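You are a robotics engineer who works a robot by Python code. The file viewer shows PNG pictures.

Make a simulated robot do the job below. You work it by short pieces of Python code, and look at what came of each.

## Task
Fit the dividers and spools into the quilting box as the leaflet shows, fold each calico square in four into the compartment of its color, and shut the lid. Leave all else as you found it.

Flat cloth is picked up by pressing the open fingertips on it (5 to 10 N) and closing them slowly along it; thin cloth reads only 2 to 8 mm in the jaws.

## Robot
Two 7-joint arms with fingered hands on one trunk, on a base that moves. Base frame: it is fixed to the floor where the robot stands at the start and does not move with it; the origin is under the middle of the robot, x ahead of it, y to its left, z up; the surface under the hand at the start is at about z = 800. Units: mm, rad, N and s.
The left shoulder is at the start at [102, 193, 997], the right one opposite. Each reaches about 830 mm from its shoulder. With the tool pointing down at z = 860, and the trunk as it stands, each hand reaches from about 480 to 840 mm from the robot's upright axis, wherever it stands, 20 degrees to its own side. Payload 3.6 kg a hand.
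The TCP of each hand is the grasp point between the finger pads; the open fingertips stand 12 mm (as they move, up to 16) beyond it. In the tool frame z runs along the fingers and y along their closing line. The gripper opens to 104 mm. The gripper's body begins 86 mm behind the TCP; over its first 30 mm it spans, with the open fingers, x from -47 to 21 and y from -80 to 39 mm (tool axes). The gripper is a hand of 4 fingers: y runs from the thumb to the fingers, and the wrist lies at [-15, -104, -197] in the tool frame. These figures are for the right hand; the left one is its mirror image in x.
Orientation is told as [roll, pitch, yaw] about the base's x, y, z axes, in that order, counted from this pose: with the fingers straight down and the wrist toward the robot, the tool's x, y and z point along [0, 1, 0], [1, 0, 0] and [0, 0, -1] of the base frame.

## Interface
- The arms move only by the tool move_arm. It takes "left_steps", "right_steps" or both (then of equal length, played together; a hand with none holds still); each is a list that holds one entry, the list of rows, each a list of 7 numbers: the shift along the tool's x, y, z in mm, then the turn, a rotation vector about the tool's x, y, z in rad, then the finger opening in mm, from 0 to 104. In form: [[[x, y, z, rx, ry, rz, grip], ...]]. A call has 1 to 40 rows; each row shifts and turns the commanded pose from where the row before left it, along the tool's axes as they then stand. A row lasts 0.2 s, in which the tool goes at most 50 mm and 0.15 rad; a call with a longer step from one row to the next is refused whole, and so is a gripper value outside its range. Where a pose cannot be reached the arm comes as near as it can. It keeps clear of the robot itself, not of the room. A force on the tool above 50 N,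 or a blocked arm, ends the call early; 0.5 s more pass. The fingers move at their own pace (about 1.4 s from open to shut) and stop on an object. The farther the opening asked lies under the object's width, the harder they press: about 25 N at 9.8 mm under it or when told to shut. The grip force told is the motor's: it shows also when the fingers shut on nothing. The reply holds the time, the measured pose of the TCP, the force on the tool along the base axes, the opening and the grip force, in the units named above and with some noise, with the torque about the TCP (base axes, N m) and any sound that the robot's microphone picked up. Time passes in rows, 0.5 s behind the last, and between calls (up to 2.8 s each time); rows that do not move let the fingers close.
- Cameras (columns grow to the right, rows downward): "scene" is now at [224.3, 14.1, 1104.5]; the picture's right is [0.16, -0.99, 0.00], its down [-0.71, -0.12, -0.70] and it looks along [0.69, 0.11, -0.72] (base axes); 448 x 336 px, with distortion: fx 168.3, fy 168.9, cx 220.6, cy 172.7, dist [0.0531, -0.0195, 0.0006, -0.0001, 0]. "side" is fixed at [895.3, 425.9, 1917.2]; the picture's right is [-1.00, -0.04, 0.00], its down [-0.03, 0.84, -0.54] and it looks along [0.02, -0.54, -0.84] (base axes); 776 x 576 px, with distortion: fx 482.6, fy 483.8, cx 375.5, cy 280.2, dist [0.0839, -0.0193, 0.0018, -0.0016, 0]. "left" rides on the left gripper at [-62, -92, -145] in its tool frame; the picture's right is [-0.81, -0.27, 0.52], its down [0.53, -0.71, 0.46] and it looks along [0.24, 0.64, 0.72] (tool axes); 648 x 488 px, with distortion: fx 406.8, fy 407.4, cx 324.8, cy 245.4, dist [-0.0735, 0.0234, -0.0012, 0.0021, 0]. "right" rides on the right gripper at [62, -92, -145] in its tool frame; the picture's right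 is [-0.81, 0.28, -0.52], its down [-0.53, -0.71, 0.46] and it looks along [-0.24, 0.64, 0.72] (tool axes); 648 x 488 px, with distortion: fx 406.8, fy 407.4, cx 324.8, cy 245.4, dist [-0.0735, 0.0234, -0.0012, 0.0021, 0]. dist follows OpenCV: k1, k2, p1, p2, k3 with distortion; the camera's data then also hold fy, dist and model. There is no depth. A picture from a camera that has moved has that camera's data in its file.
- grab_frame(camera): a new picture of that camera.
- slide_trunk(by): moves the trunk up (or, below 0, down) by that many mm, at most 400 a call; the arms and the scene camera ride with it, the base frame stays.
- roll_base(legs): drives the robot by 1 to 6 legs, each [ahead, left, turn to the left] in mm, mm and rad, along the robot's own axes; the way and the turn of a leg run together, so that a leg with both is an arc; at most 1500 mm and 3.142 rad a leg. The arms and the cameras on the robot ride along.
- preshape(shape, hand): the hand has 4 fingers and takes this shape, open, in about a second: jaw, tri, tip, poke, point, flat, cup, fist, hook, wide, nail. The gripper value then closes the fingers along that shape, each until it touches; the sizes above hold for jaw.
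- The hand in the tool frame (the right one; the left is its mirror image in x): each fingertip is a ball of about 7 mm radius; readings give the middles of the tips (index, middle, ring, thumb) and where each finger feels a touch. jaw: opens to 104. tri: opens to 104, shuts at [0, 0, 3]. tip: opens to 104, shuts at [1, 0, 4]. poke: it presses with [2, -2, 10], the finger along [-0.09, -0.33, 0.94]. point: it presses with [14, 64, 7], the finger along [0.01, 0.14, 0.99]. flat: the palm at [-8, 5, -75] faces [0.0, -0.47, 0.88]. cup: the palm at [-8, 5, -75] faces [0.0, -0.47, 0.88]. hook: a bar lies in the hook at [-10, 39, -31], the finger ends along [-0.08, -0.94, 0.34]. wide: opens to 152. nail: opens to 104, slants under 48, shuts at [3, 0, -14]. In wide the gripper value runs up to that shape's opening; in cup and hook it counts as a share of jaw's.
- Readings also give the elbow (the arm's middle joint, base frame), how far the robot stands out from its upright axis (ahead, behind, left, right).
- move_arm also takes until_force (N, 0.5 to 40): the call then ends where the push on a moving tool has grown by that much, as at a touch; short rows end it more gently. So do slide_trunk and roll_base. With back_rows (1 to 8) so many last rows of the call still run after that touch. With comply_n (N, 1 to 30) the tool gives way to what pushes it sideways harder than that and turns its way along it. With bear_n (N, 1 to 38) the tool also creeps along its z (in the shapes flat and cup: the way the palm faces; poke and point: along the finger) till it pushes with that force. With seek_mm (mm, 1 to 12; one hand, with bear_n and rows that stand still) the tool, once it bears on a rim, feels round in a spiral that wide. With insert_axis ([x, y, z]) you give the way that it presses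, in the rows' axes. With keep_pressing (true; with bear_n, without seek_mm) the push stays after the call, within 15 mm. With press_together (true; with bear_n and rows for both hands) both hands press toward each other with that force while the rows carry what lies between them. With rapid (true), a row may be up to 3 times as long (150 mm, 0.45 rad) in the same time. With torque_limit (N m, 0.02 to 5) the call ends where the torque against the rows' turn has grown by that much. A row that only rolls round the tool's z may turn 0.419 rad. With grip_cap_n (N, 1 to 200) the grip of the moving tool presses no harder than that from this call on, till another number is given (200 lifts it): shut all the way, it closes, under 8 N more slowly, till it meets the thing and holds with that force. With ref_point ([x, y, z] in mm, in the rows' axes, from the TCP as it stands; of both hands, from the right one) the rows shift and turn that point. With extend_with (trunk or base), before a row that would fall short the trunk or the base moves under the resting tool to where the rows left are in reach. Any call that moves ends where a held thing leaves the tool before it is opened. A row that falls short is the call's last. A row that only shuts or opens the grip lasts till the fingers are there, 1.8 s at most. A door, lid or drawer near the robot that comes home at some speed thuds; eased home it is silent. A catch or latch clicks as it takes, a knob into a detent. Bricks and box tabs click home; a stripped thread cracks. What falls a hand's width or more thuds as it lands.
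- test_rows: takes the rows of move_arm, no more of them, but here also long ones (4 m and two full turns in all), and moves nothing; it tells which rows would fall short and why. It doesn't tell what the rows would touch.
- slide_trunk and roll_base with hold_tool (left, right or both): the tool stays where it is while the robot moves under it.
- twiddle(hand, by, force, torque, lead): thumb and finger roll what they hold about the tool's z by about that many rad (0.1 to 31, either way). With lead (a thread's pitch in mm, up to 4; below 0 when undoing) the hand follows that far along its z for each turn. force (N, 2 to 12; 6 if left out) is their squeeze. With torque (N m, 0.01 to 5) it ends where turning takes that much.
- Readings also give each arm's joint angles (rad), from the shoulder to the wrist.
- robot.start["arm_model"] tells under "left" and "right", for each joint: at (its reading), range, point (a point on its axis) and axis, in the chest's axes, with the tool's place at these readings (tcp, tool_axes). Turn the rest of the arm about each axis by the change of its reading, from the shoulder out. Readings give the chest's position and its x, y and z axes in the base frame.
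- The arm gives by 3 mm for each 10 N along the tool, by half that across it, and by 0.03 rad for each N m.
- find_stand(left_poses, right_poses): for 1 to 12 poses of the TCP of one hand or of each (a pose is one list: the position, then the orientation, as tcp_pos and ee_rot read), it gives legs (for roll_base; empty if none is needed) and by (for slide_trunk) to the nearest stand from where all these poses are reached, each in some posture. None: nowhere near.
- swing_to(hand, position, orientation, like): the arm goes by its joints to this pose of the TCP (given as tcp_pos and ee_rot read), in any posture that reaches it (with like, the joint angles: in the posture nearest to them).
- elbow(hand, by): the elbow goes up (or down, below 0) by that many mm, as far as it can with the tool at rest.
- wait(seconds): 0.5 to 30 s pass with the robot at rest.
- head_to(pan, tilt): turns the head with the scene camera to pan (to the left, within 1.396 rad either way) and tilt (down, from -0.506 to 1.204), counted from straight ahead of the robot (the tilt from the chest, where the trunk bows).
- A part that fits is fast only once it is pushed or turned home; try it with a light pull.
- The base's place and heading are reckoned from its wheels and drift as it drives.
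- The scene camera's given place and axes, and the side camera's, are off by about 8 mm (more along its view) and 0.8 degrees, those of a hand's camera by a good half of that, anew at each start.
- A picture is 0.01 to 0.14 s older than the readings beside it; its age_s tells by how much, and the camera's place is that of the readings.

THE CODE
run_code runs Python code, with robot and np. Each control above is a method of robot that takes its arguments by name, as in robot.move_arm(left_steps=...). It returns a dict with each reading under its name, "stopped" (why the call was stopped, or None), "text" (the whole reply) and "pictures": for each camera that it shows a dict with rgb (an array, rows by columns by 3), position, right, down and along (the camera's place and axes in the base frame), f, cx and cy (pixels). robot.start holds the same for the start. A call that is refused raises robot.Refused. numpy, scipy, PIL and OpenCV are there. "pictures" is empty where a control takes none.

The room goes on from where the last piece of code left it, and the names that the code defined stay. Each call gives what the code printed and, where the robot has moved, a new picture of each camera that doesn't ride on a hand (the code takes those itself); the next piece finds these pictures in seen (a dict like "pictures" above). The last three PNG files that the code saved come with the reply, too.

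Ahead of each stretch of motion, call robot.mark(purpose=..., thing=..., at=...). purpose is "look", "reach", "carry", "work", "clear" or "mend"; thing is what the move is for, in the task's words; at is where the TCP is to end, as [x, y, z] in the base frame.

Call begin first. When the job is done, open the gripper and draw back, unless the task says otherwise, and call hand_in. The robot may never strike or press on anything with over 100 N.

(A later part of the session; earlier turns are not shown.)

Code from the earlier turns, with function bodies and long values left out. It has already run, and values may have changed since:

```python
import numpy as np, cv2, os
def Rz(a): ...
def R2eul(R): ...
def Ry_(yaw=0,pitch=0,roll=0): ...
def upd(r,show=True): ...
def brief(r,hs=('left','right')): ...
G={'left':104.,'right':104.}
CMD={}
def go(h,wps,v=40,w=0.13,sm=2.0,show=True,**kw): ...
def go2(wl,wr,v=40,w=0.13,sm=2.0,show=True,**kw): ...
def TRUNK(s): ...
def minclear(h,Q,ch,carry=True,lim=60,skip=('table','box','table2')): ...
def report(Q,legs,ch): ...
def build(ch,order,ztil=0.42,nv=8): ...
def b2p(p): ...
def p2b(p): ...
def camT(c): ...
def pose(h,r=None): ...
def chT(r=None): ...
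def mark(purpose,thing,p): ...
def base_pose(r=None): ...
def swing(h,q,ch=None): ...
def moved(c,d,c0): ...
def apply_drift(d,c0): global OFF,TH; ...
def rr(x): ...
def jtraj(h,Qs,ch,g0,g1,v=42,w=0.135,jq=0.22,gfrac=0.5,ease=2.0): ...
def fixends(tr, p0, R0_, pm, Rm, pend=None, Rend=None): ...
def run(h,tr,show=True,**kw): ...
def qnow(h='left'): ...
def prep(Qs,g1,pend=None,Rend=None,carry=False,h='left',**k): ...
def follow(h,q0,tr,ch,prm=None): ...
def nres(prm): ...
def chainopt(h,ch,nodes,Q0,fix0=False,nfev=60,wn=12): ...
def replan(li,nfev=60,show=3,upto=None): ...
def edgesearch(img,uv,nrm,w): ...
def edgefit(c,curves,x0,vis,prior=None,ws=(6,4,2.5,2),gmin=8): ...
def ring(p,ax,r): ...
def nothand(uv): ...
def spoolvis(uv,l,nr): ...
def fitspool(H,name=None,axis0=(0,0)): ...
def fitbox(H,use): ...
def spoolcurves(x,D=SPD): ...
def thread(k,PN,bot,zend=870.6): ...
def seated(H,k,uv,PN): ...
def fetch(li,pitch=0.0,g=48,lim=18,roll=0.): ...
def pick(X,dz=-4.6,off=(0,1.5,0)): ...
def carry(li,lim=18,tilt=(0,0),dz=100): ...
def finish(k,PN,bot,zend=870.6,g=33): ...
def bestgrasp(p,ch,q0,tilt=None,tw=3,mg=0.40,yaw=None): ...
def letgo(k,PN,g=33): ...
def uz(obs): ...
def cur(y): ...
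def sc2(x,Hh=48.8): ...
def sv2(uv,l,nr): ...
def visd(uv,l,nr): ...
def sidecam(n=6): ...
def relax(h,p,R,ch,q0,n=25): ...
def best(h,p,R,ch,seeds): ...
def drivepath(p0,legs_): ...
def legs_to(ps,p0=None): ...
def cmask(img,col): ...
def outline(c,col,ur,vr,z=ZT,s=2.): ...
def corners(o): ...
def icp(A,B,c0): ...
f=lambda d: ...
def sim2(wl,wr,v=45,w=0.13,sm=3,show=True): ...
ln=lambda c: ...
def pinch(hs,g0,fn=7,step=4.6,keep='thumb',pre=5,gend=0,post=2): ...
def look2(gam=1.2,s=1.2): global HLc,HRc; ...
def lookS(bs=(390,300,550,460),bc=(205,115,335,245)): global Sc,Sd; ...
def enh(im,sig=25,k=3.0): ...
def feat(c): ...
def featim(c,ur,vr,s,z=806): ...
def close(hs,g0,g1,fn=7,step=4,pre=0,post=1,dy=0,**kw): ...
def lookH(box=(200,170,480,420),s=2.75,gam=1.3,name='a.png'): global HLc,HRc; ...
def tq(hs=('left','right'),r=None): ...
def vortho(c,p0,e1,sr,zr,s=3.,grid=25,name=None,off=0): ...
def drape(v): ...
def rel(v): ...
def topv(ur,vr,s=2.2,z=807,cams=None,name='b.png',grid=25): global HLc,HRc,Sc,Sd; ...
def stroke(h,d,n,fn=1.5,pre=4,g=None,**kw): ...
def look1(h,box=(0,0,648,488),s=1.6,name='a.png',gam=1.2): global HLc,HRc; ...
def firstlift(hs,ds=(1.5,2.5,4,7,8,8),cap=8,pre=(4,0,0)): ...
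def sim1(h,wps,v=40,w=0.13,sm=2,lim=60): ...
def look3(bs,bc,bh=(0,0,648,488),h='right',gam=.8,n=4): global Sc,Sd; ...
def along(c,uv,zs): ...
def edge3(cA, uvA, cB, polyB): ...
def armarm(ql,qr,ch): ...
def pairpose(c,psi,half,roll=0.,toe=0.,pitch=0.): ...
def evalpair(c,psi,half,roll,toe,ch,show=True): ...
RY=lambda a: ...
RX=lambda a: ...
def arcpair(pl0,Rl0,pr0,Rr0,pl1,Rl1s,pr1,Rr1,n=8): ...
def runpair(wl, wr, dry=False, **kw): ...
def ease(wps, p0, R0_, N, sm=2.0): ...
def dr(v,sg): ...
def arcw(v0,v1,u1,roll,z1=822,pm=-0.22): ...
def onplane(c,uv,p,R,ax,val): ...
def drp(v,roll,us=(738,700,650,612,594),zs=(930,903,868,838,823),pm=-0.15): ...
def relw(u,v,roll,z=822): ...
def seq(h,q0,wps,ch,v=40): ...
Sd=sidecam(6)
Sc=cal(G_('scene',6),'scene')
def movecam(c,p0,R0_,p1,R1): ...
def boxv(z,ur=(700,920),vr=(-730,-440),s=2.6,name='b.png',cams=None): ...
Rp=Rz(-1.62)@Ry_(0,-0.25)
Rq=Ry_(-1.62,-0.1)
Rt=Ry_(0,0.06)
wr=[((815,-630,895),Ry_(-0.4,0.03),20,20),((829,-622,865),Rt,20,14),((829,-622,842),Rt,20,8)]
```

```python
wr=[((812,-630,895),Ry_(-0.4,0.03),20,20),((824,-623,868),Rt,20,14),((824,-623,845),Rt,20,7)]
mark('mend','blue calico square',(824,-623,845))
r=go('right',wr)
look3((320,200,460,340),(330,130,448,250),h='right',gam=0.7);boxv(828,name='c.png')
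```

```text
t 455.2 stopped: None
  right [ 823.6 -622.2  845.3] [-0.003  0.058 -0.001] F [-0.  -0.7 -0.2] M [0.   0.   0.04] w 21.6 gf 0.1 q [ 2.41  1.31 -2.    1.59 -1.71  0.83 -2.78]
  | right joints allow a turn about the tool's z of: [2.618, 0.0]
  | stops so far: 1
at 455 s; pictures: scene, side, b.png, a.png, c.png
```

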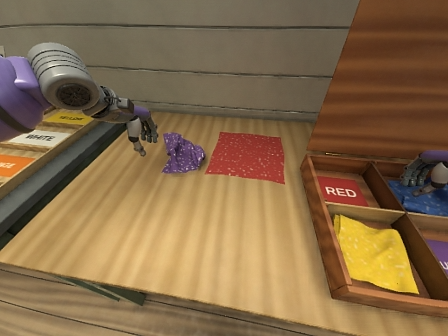

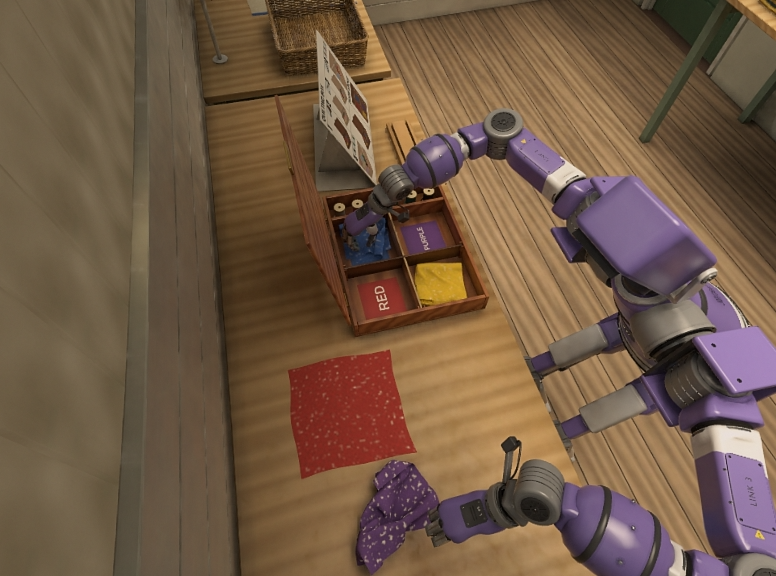

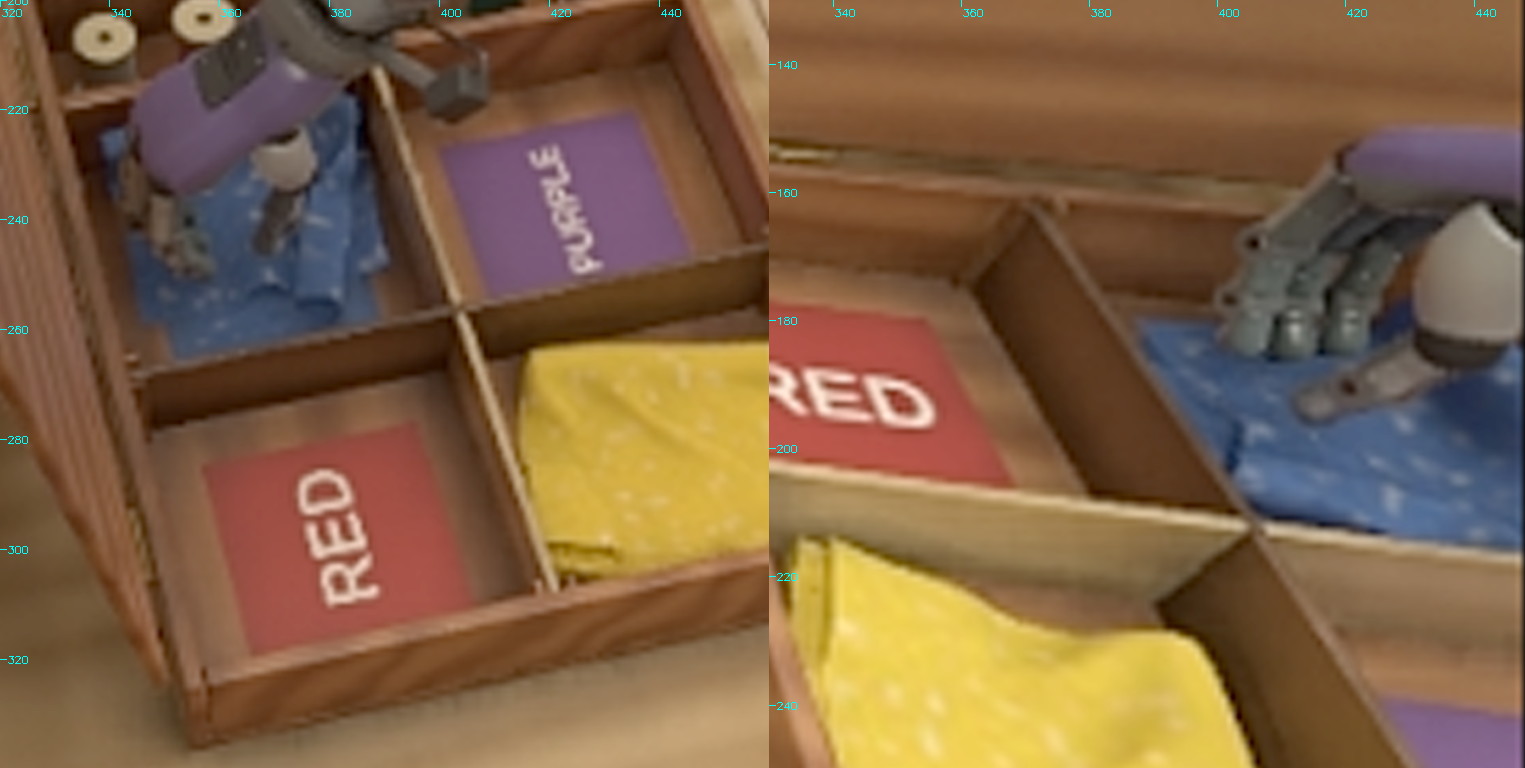

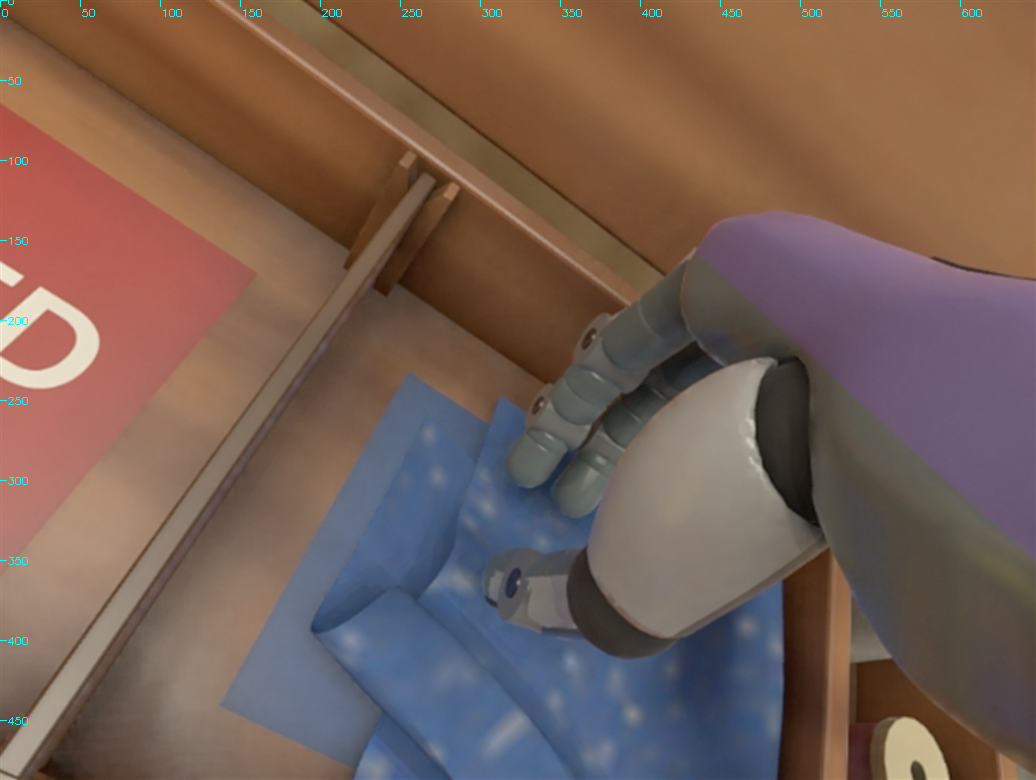

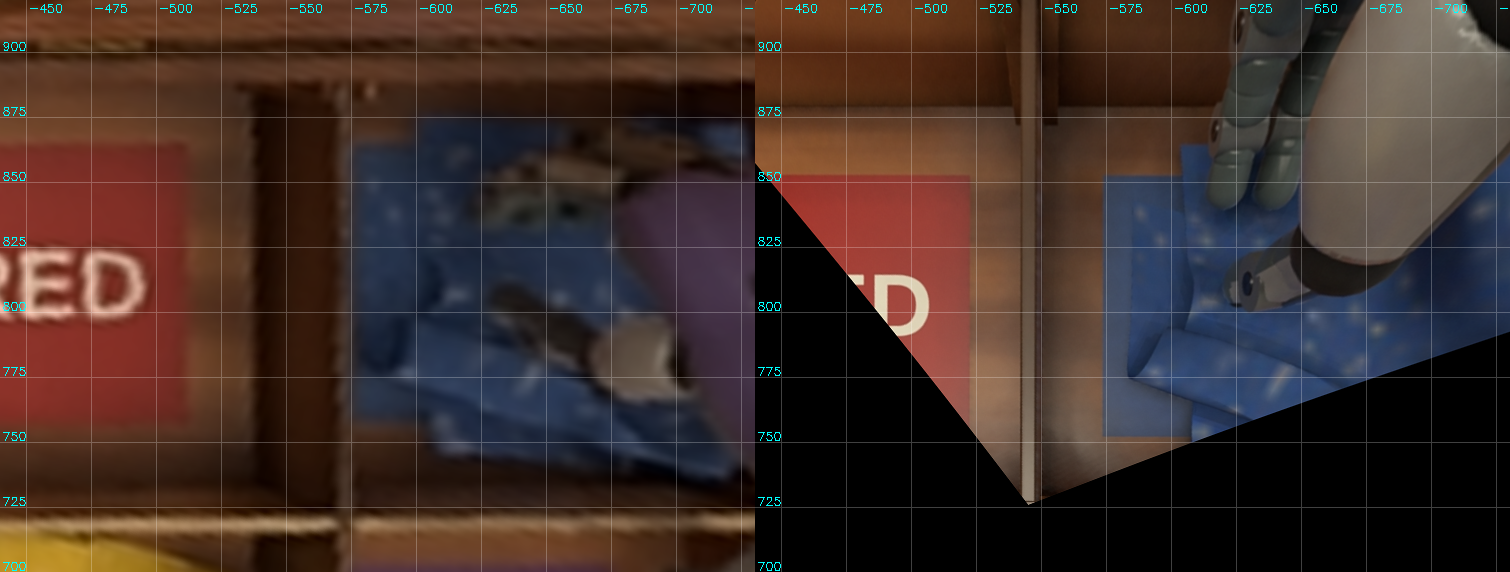

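```python
mark('mend','blue calico square',(824,-601,826))
r=stroke('right',(0,22,0),6,fn=4,pre=8,keep_pressing=True)
print(r['right_fingertips'])
look3((320,200,460,340),(330,130,448,250),h='right',gam=0.7);boxv(824,name='c.png')
```

```text
t 458.5 stopped: None
  right [ 822.3 -600.8  824.6] [-0.003  0.052 -0.   ] F [-0.2 -0.9  3.3] M [-0.01 -0.08 -0.03] w 21.7 gf 0.0 q [ 2.36  1.29 -2.    1.65 -1.81  0.78 -2.66]
  | right joints allow a turn about the tool's z of: [2.618, -0.175]
  | stops so far: 1
[[6.3, 17.2, 3.7], [-11.0, 16.4, 3.4], [-28.0, 17.7, -0.6], [0.0, -17.9, 3.1]]
at 459 s; pictures: scene, side, b.png, a.png, c.png
```

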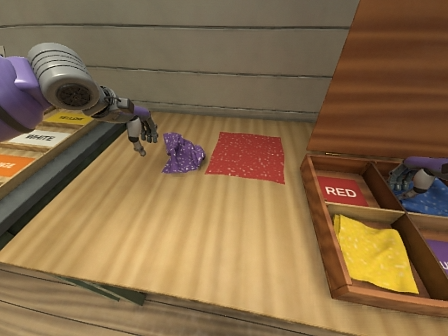

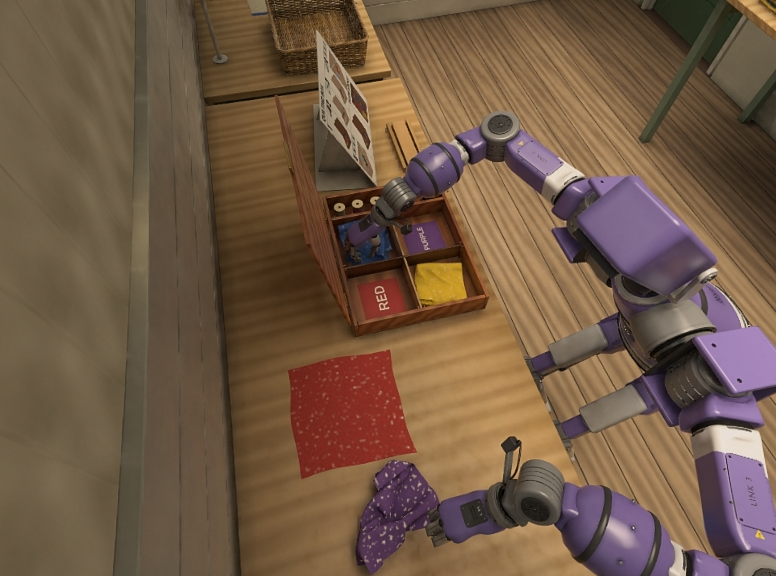

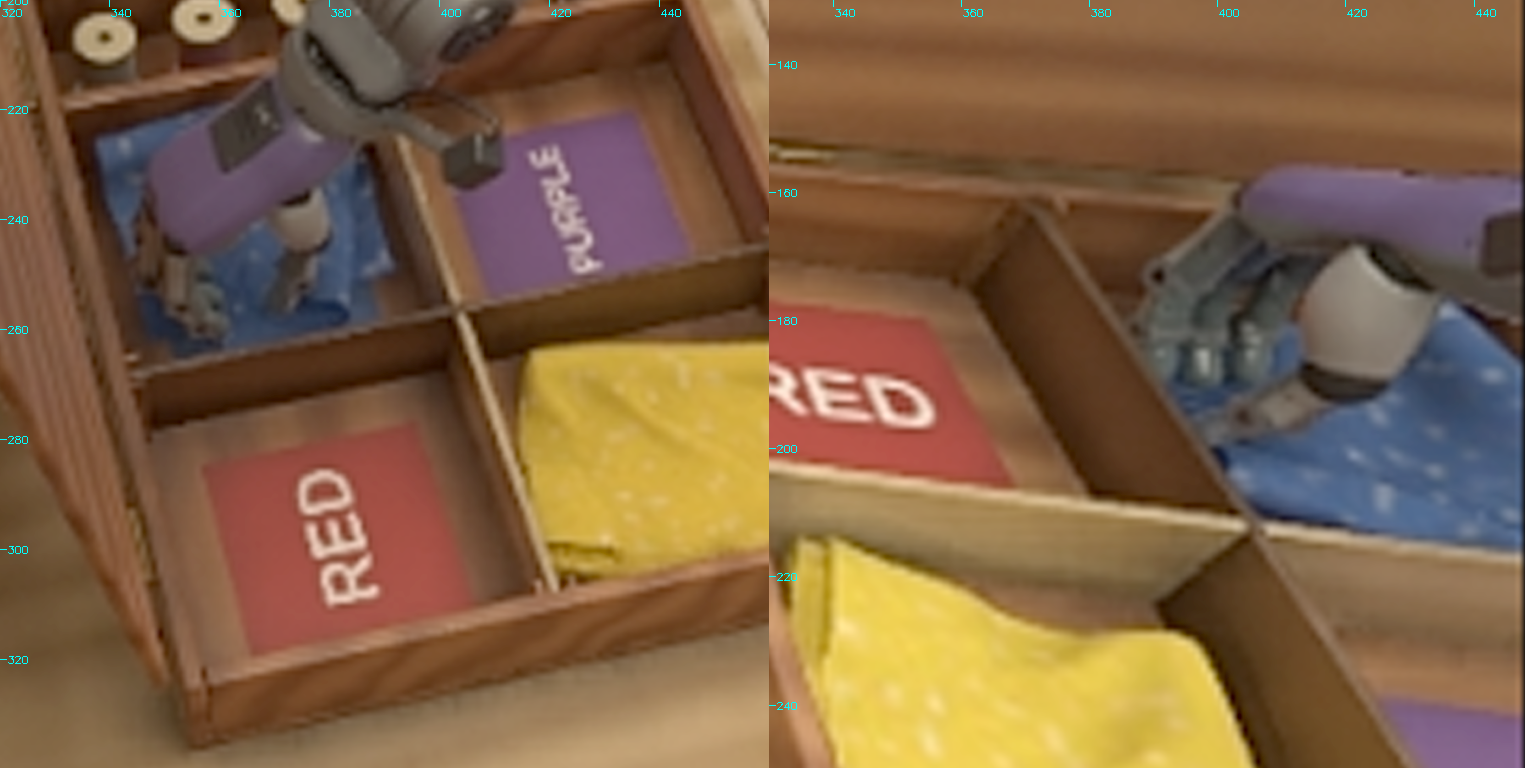

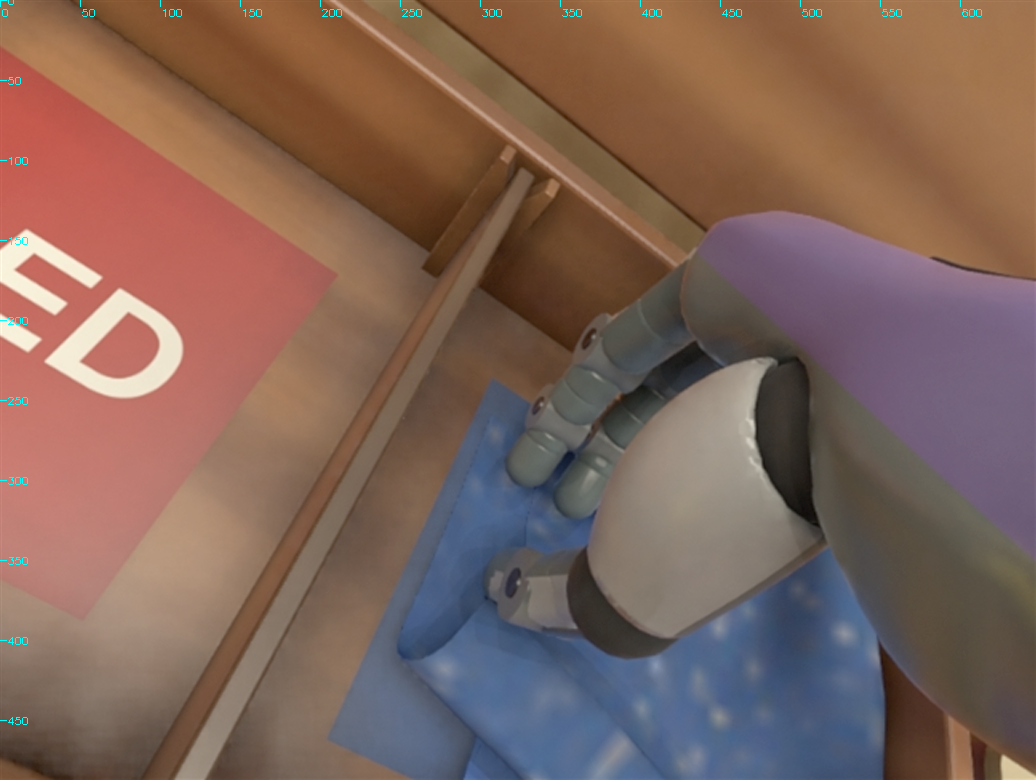

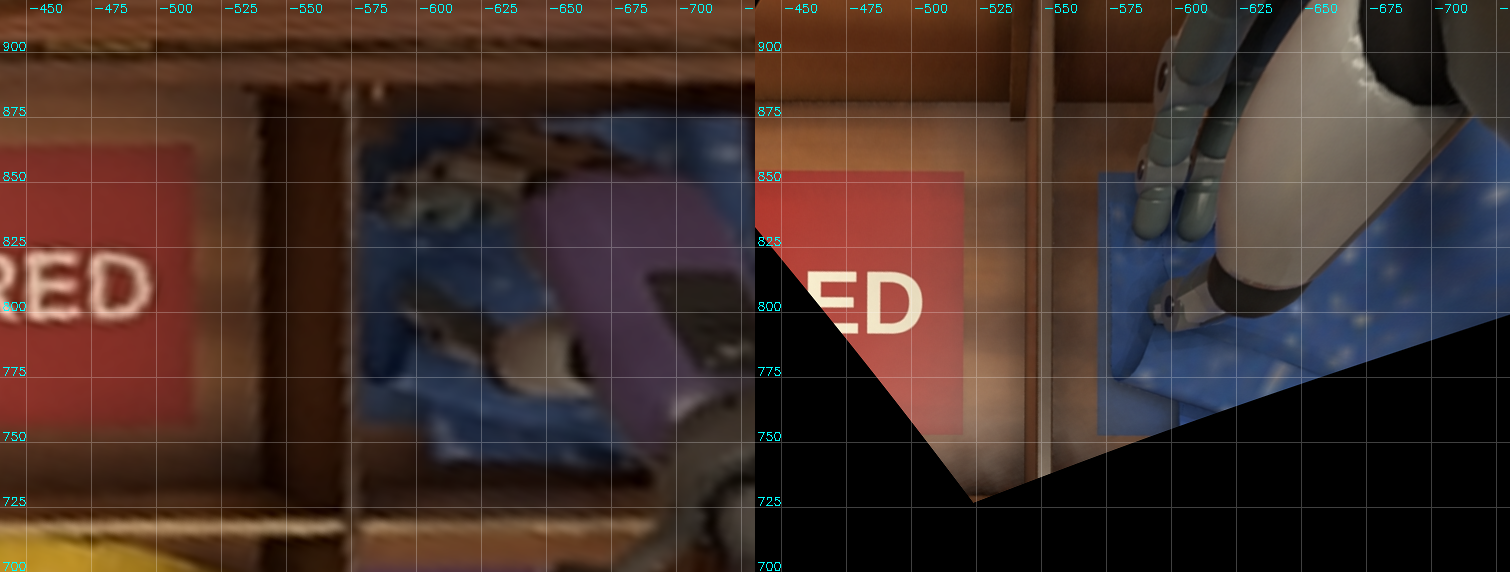

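```python
mark('mend','blue calico square',(795,-601,825))
n=11;gs=np.linspace(21,76,n+1)[1:]
rows=[[0,-27.5/n,0,0,0,0,float(g)] for g in gs]+[[0,0,0,0,0,0,76.]]
r=robot.move_arm(right_steps=[rows],bear_n=3,keep_pressing=True);upd(r,False);G['right']=76;CMD.pop('right',None);brief(r,('right',));print(r['right_fingertips'])
look3((320,200,460,340),(330,130,448,250),h='right',gam=0.7);boxv(824,name='c.png')
```

```text
t 461.4 stopped: None
  right [ 795.1 -601.2  826.8] [-0.004  0.05  -0.   ] F [0.5 0.6 1. ] M [-0.03 -0.11 -0.01] w 75.0 gf 4.1 q [ 2.37  1.38 -1.99  1.76 -1.86  0.82 -2.62]
  | right joints allow a turn about the tool's z of: [2.967, -0.175]
  | stops so far: 1
[[6.1, 44.2, 3.9], [-10.9, 48.7, 3.1], [-28.0, 43.8, -1.0], [0.9, -44.7, 3.3]]
at 462 s; pictures: scene, side, b.png, a.png, c.png
```

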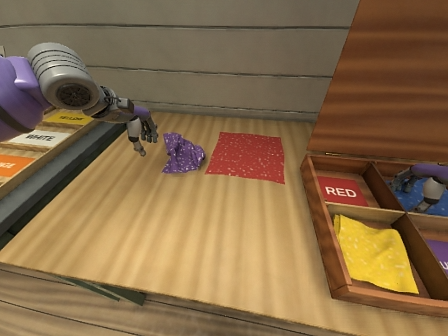

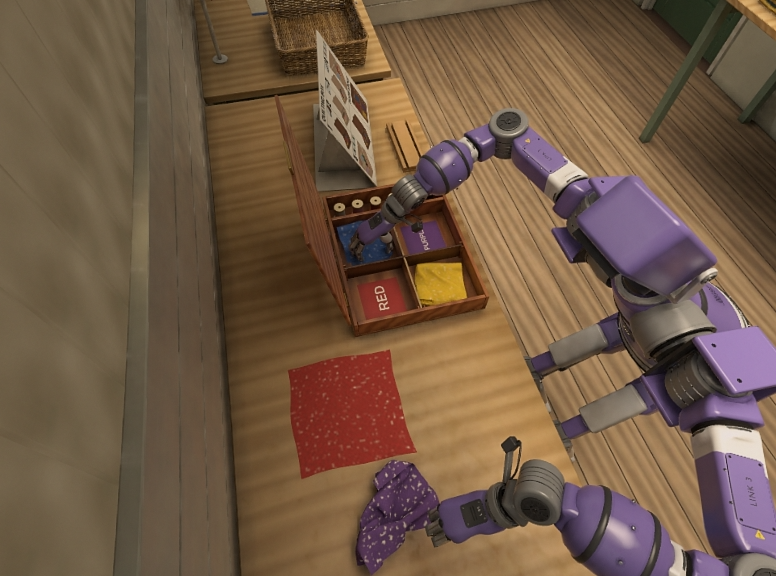

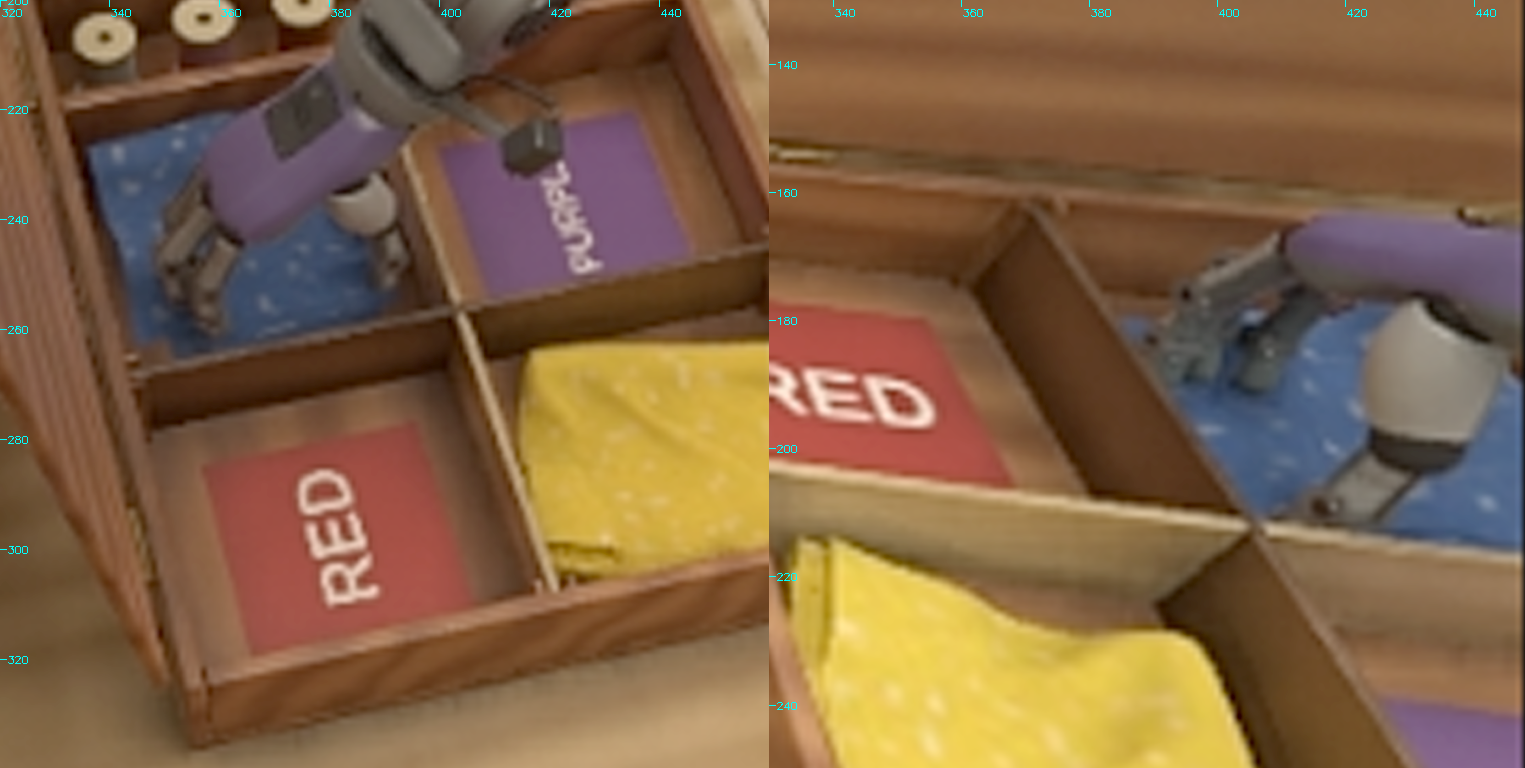

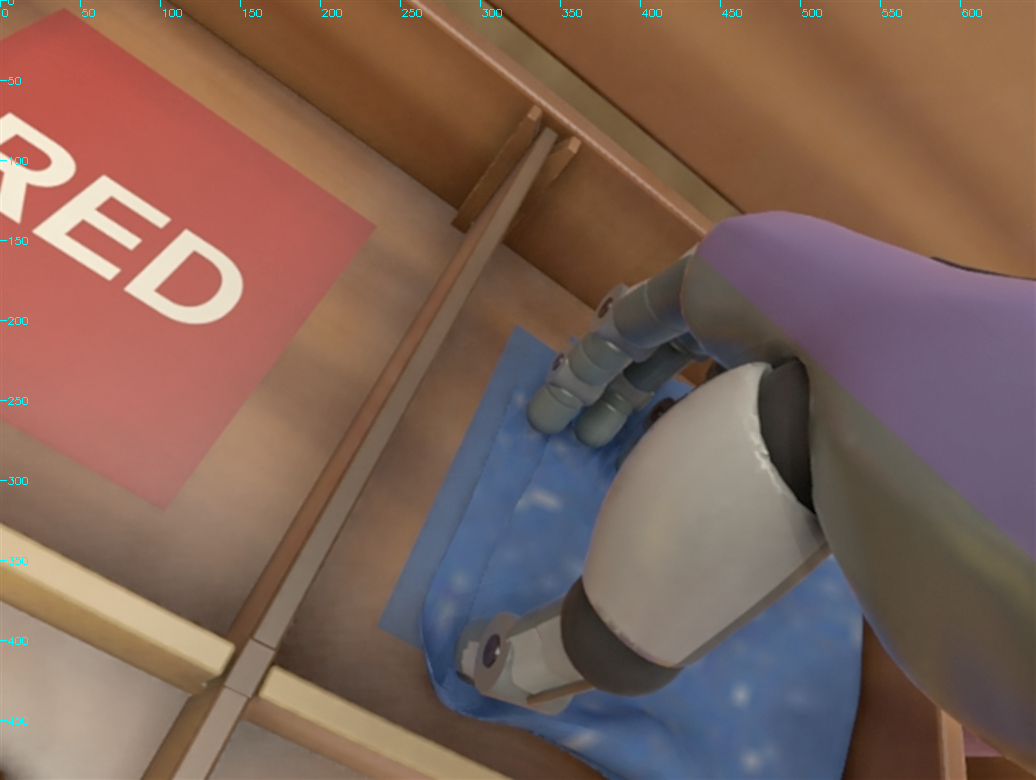

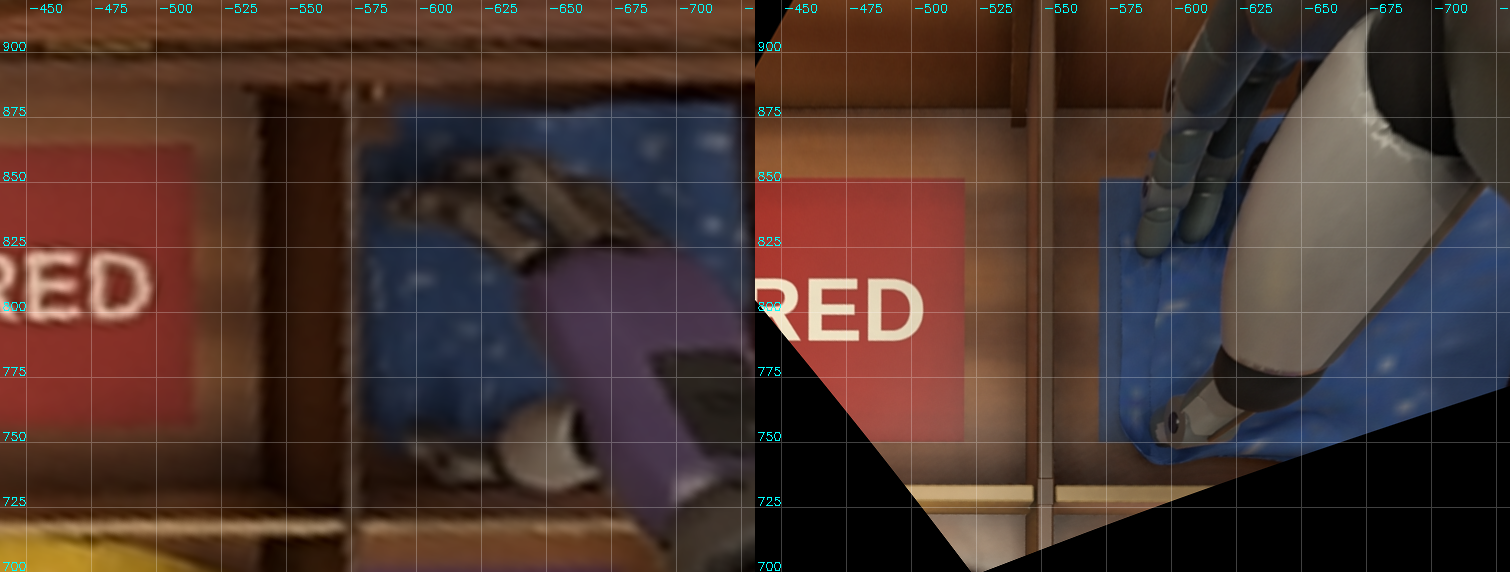

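```python
mark('clear','blue calico square',(800,-590,915))
wr=[((795,-601,845),None,76,6),((796,-600,890),Ry_(0,0.03),60,20),((800,-585,920),Ry_(0,0),50,24)]
r=go('right',wr)
look3((320,200,460,340),(330,130,448,250),h='right',gam=0.7);boxv(824,name='c.png')
```

```text
t 464.4 stopped: None
  right [ 799.9 -585.8  915.7] [ 0.     0.014 -0.   ] F [ 0.5 -0.  -0.4] M [-0.   -0.01  0.  ] w 49.3 gf 0.1 q [ 2.48  1.4  -1.84  1.82 -1.79  1.04 -2.65]
  | right joints allow a turn about the tool's z of: [2.967, -0.175]
  | stops so far: 1
at 464 s; pictures: scene, side, b.png, a.png, c.png
```

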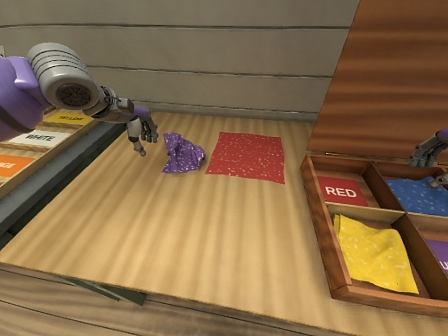

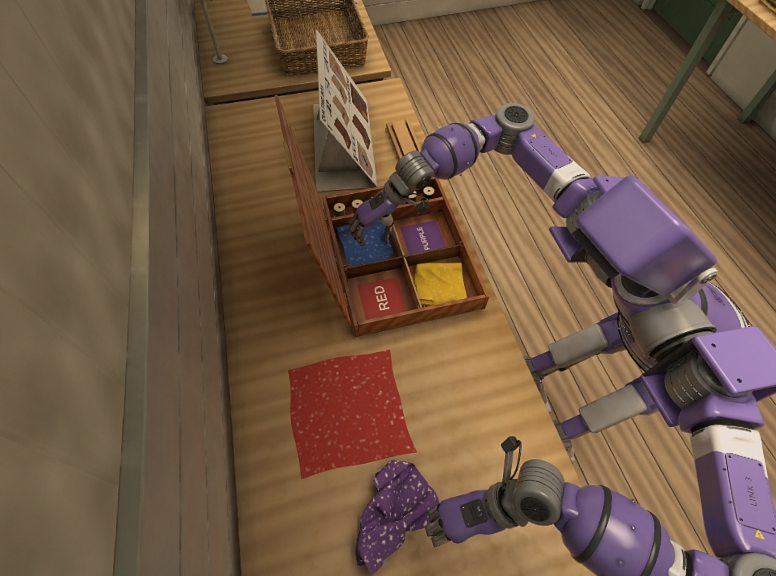

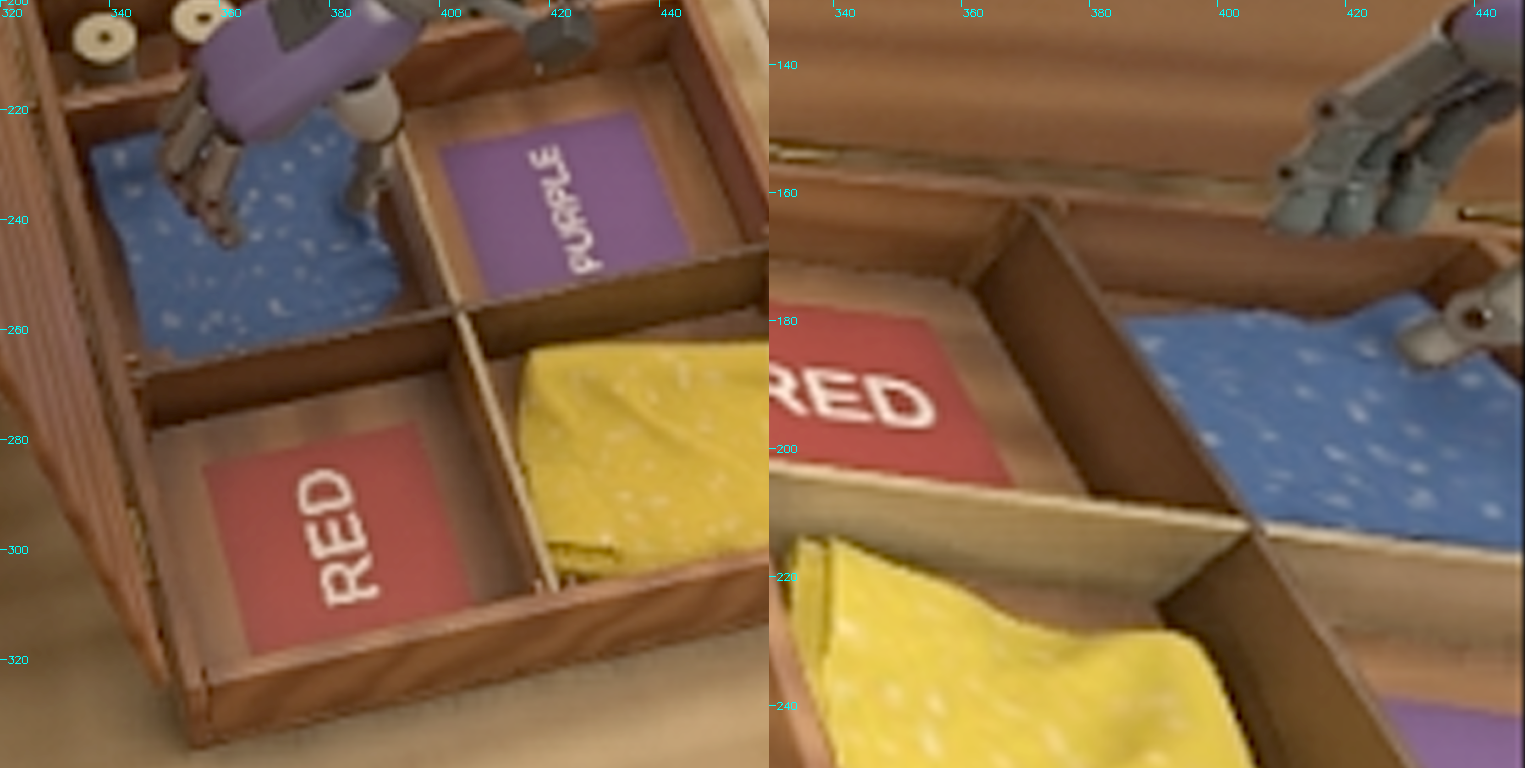

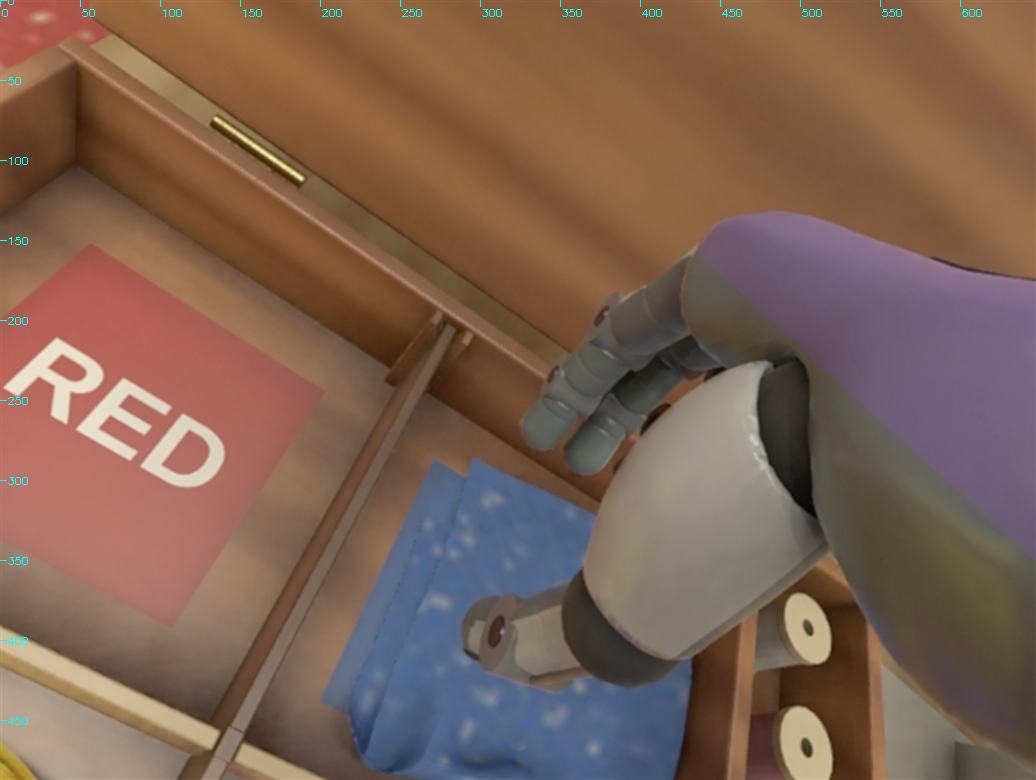

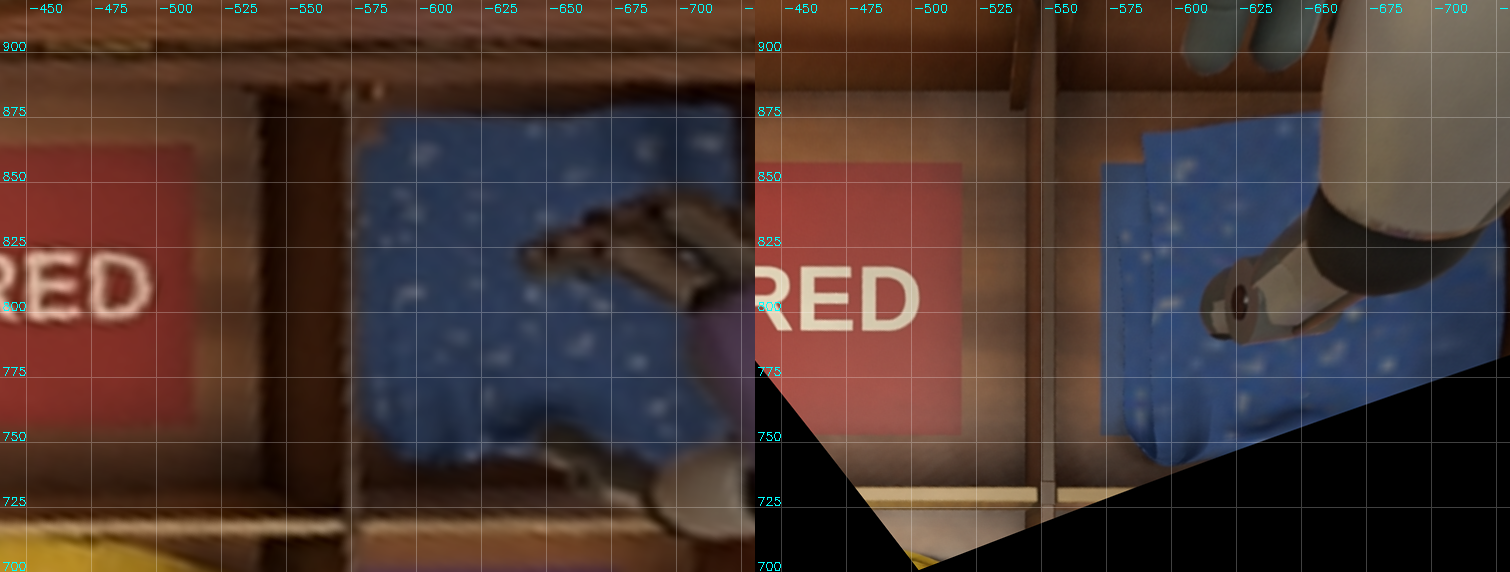

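```python
topv((800,1110),(-355,-45),s=2.2,z=805)
for c in (Sd,Sc):
    o=outline(c,'red',(800,1110),(-345,-45));print(corners(o))
    for v in (-300,-250,-200,-150,-100):
        k=o[np.abs(o[:,1]-v)<1];print('  v',v,k[:,0].min(),k[:,0].max(),(k[:,0].min()+k[:,0].max())/2)
    k=o[np.abs(o[:,0]-954)<1];print('  u954',k[:,1].min(),k[:,1].max())
R0f=Ry_(-0.01,0)
wl=[((900,-30,900),R0f,52,20),((955,-99,860),R0f,56,14),((955,-99,820),R0f,56,8)]
wr=[((800,-420,930),Ry_(0,0),52,40),((840,-310,915),R0f,56,40),((952,-301,862),R0f,56,30),((952,-301,820),R0f,56,12)]
o=sim2(wl,wr,v=40,sm=2)
```

```text
{'FL': array([1079.5,  -79. ]), 'FR': array([1074., -325.]), 'NL': array([829., -72.]), 'NR': array([ 826. , -317.5])}
  v -300 827.0 1075.0 951.0
  v -250 832.5 1079.5 956.0
  v -200 832.0 1085.5 958.75
  v -150 838.5 1081.5 960.0
  v -100 832.0 1079.5 955.75
  u954 -329.0 -75.5
{'FL': array([1075.5,  -81.5]), 'FR': array([1068.5, -321. ]), 'NL': array([830. , -73.5]), 'NR': array([ 824.5, -314.5])}
  v -300 825.5 1070.0 947.75
  v -250 832.0 1075.0 953.5
  v -200 831.0 1079.0 955.0
  v -150 837.5 1075.5 956.5
  v -100 833.0 1076.0 954.5
  u954 -327.0 -76.5
left 22 rows {'table': (41, 21, 1), 'marg': 0.55} err 0.0 [ 2.09  0.44 -1.68  1.25  1.02 -1.01  1.  ]
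right 22 rows {'lid': (23, 12, 1), 'table': (41, 21, 1), 'box': (50, 21, 2), 'marg': 0.39} err 0.0 [ 2.19  0.46 -1.85  1.29 -2.05  0.94 -2.05]
arm-arm 22 ['every row is in reach', 'left fingertips at the last pose, as now bent (base frame): [[962.0, 157.0, 816.0], [958.0, 174.0, 816.0], [954.0, 190.0, 820.0], [902.0, 147.0, 817.0]]', 'right fingertips at the last pose, as now bent (base frame): [[1013.0, -25.0, 813.0], [1018.0, -41.0, 813.0], [1024.0, -57.0, 816.0], [954.0, -48.0, 814.0]]']
at 464 s; pictures: scene, side, b.png
```

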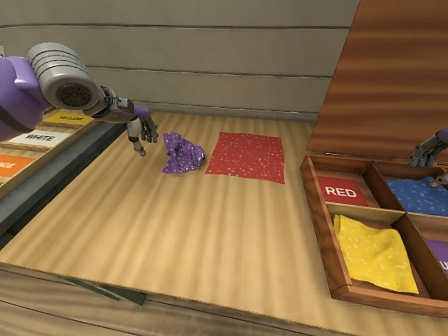

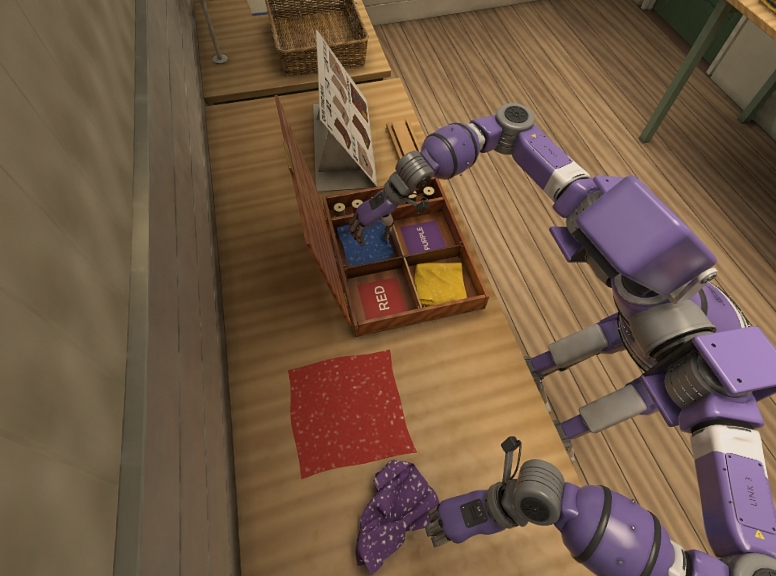

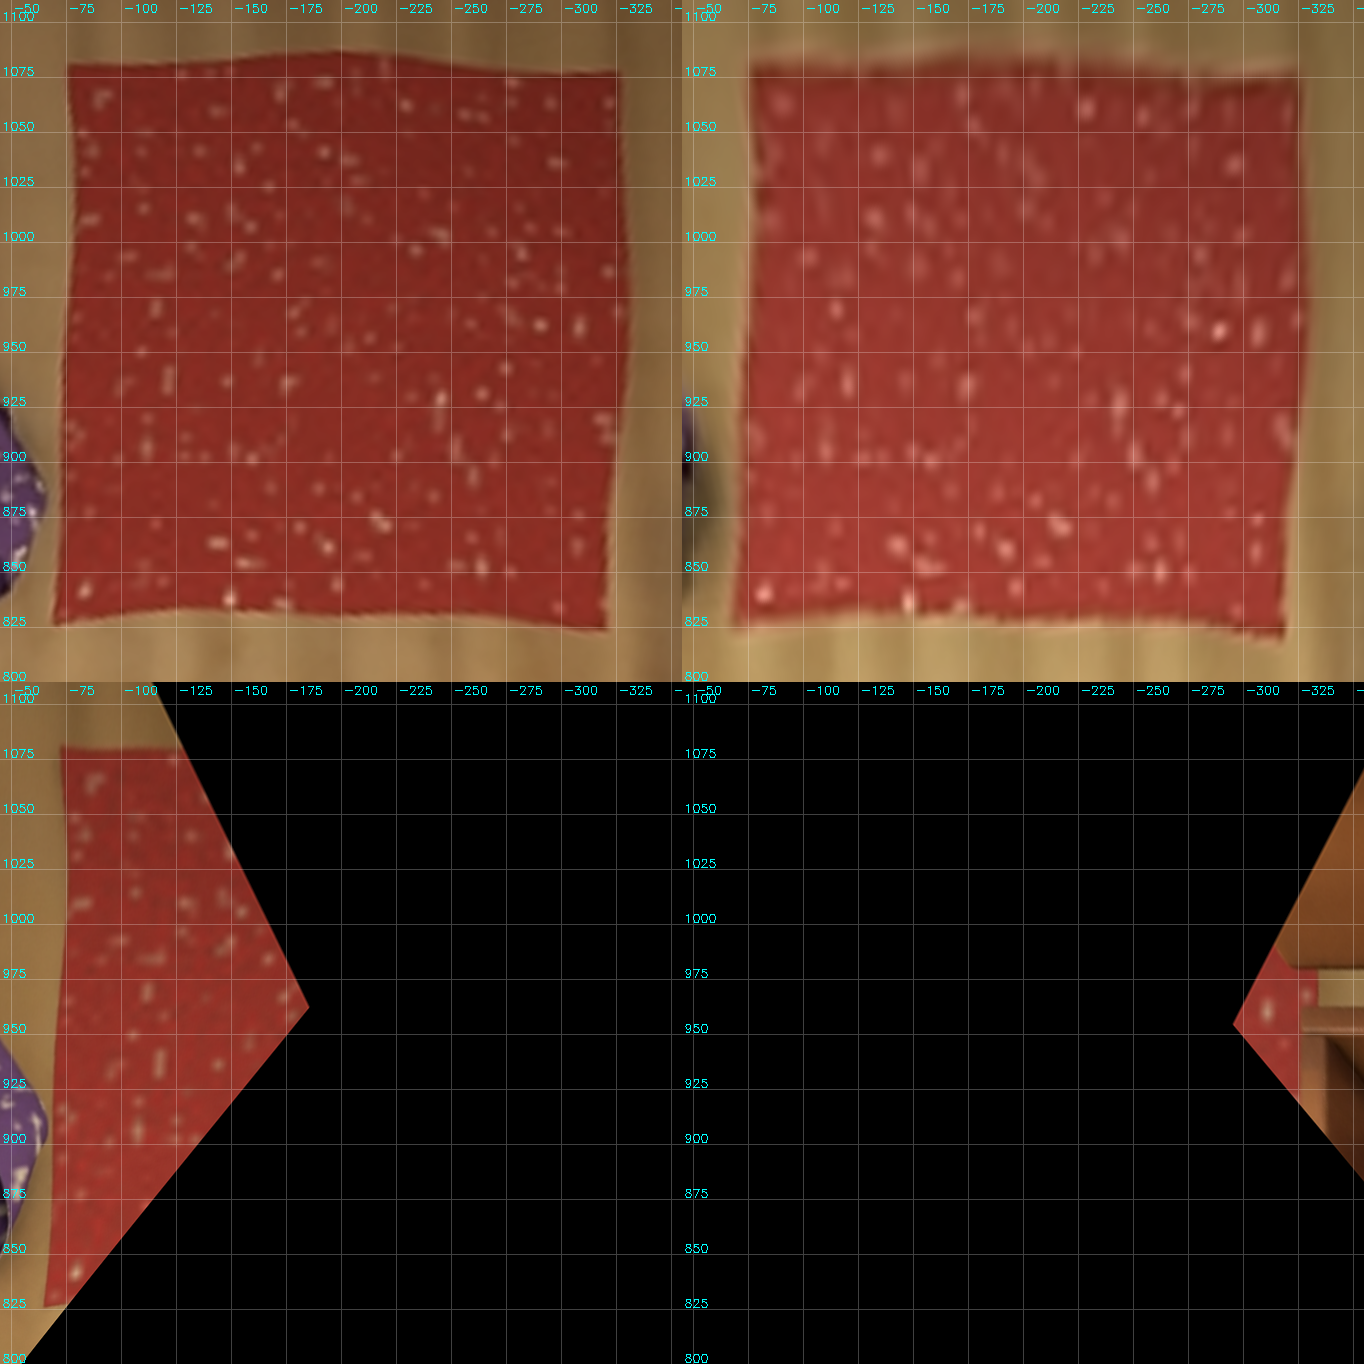

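```python
R0f=Ry_(-0.02,0)
wl=[((900,-30,900),R0f,52,20),((956,-98,860),R0f,56,14),((956,-98,820),R0f,56,8)]
wr=[((800,-420,930),Ry_(0,0),52,40),((835,-308,915),R0f,56,40),((950.5,-302,862),R0f,56,30),((950.5,-302,820),R0f,56,12)]
mark('reach','red calico square',(950.5,-302,820))
r=go2(wl,wr,v=40,sm=2)
topv((800,1110),(-355,-45),s=2.2,z=805);lookH(gam=.8)
```

```text
t 469.1 stopped: None
  left [955.6 -97.6 819.4] [ 0.002  0.    -0.019] F [ 0.1 -0.3  0.6] M [0.03 0.01 0.01] w 54.4 gf 0.1 q [ 2.08  0.44 -1.67  1.25  1.02 -1.    0.98]
  right [ 949.5 -301.6  816.2] [ 0.006  0.012 -0.018] F [ 0.6 -1.2  0.2] M [ 0.01  0.02 -0.02] w 55.2 gf 0.1 q [ 2.2   0.45 -1.88  1.29 -2.02  0.93 -2.04]
  | left joints allow a turn about the tool's z of: [1.222, -1.222]
  | right joints allow a turn about the tool's z of: [1.222, -0.524]
  | stops so far: 1
at 469 s; pictures: scene, side, b.png, a.png
```

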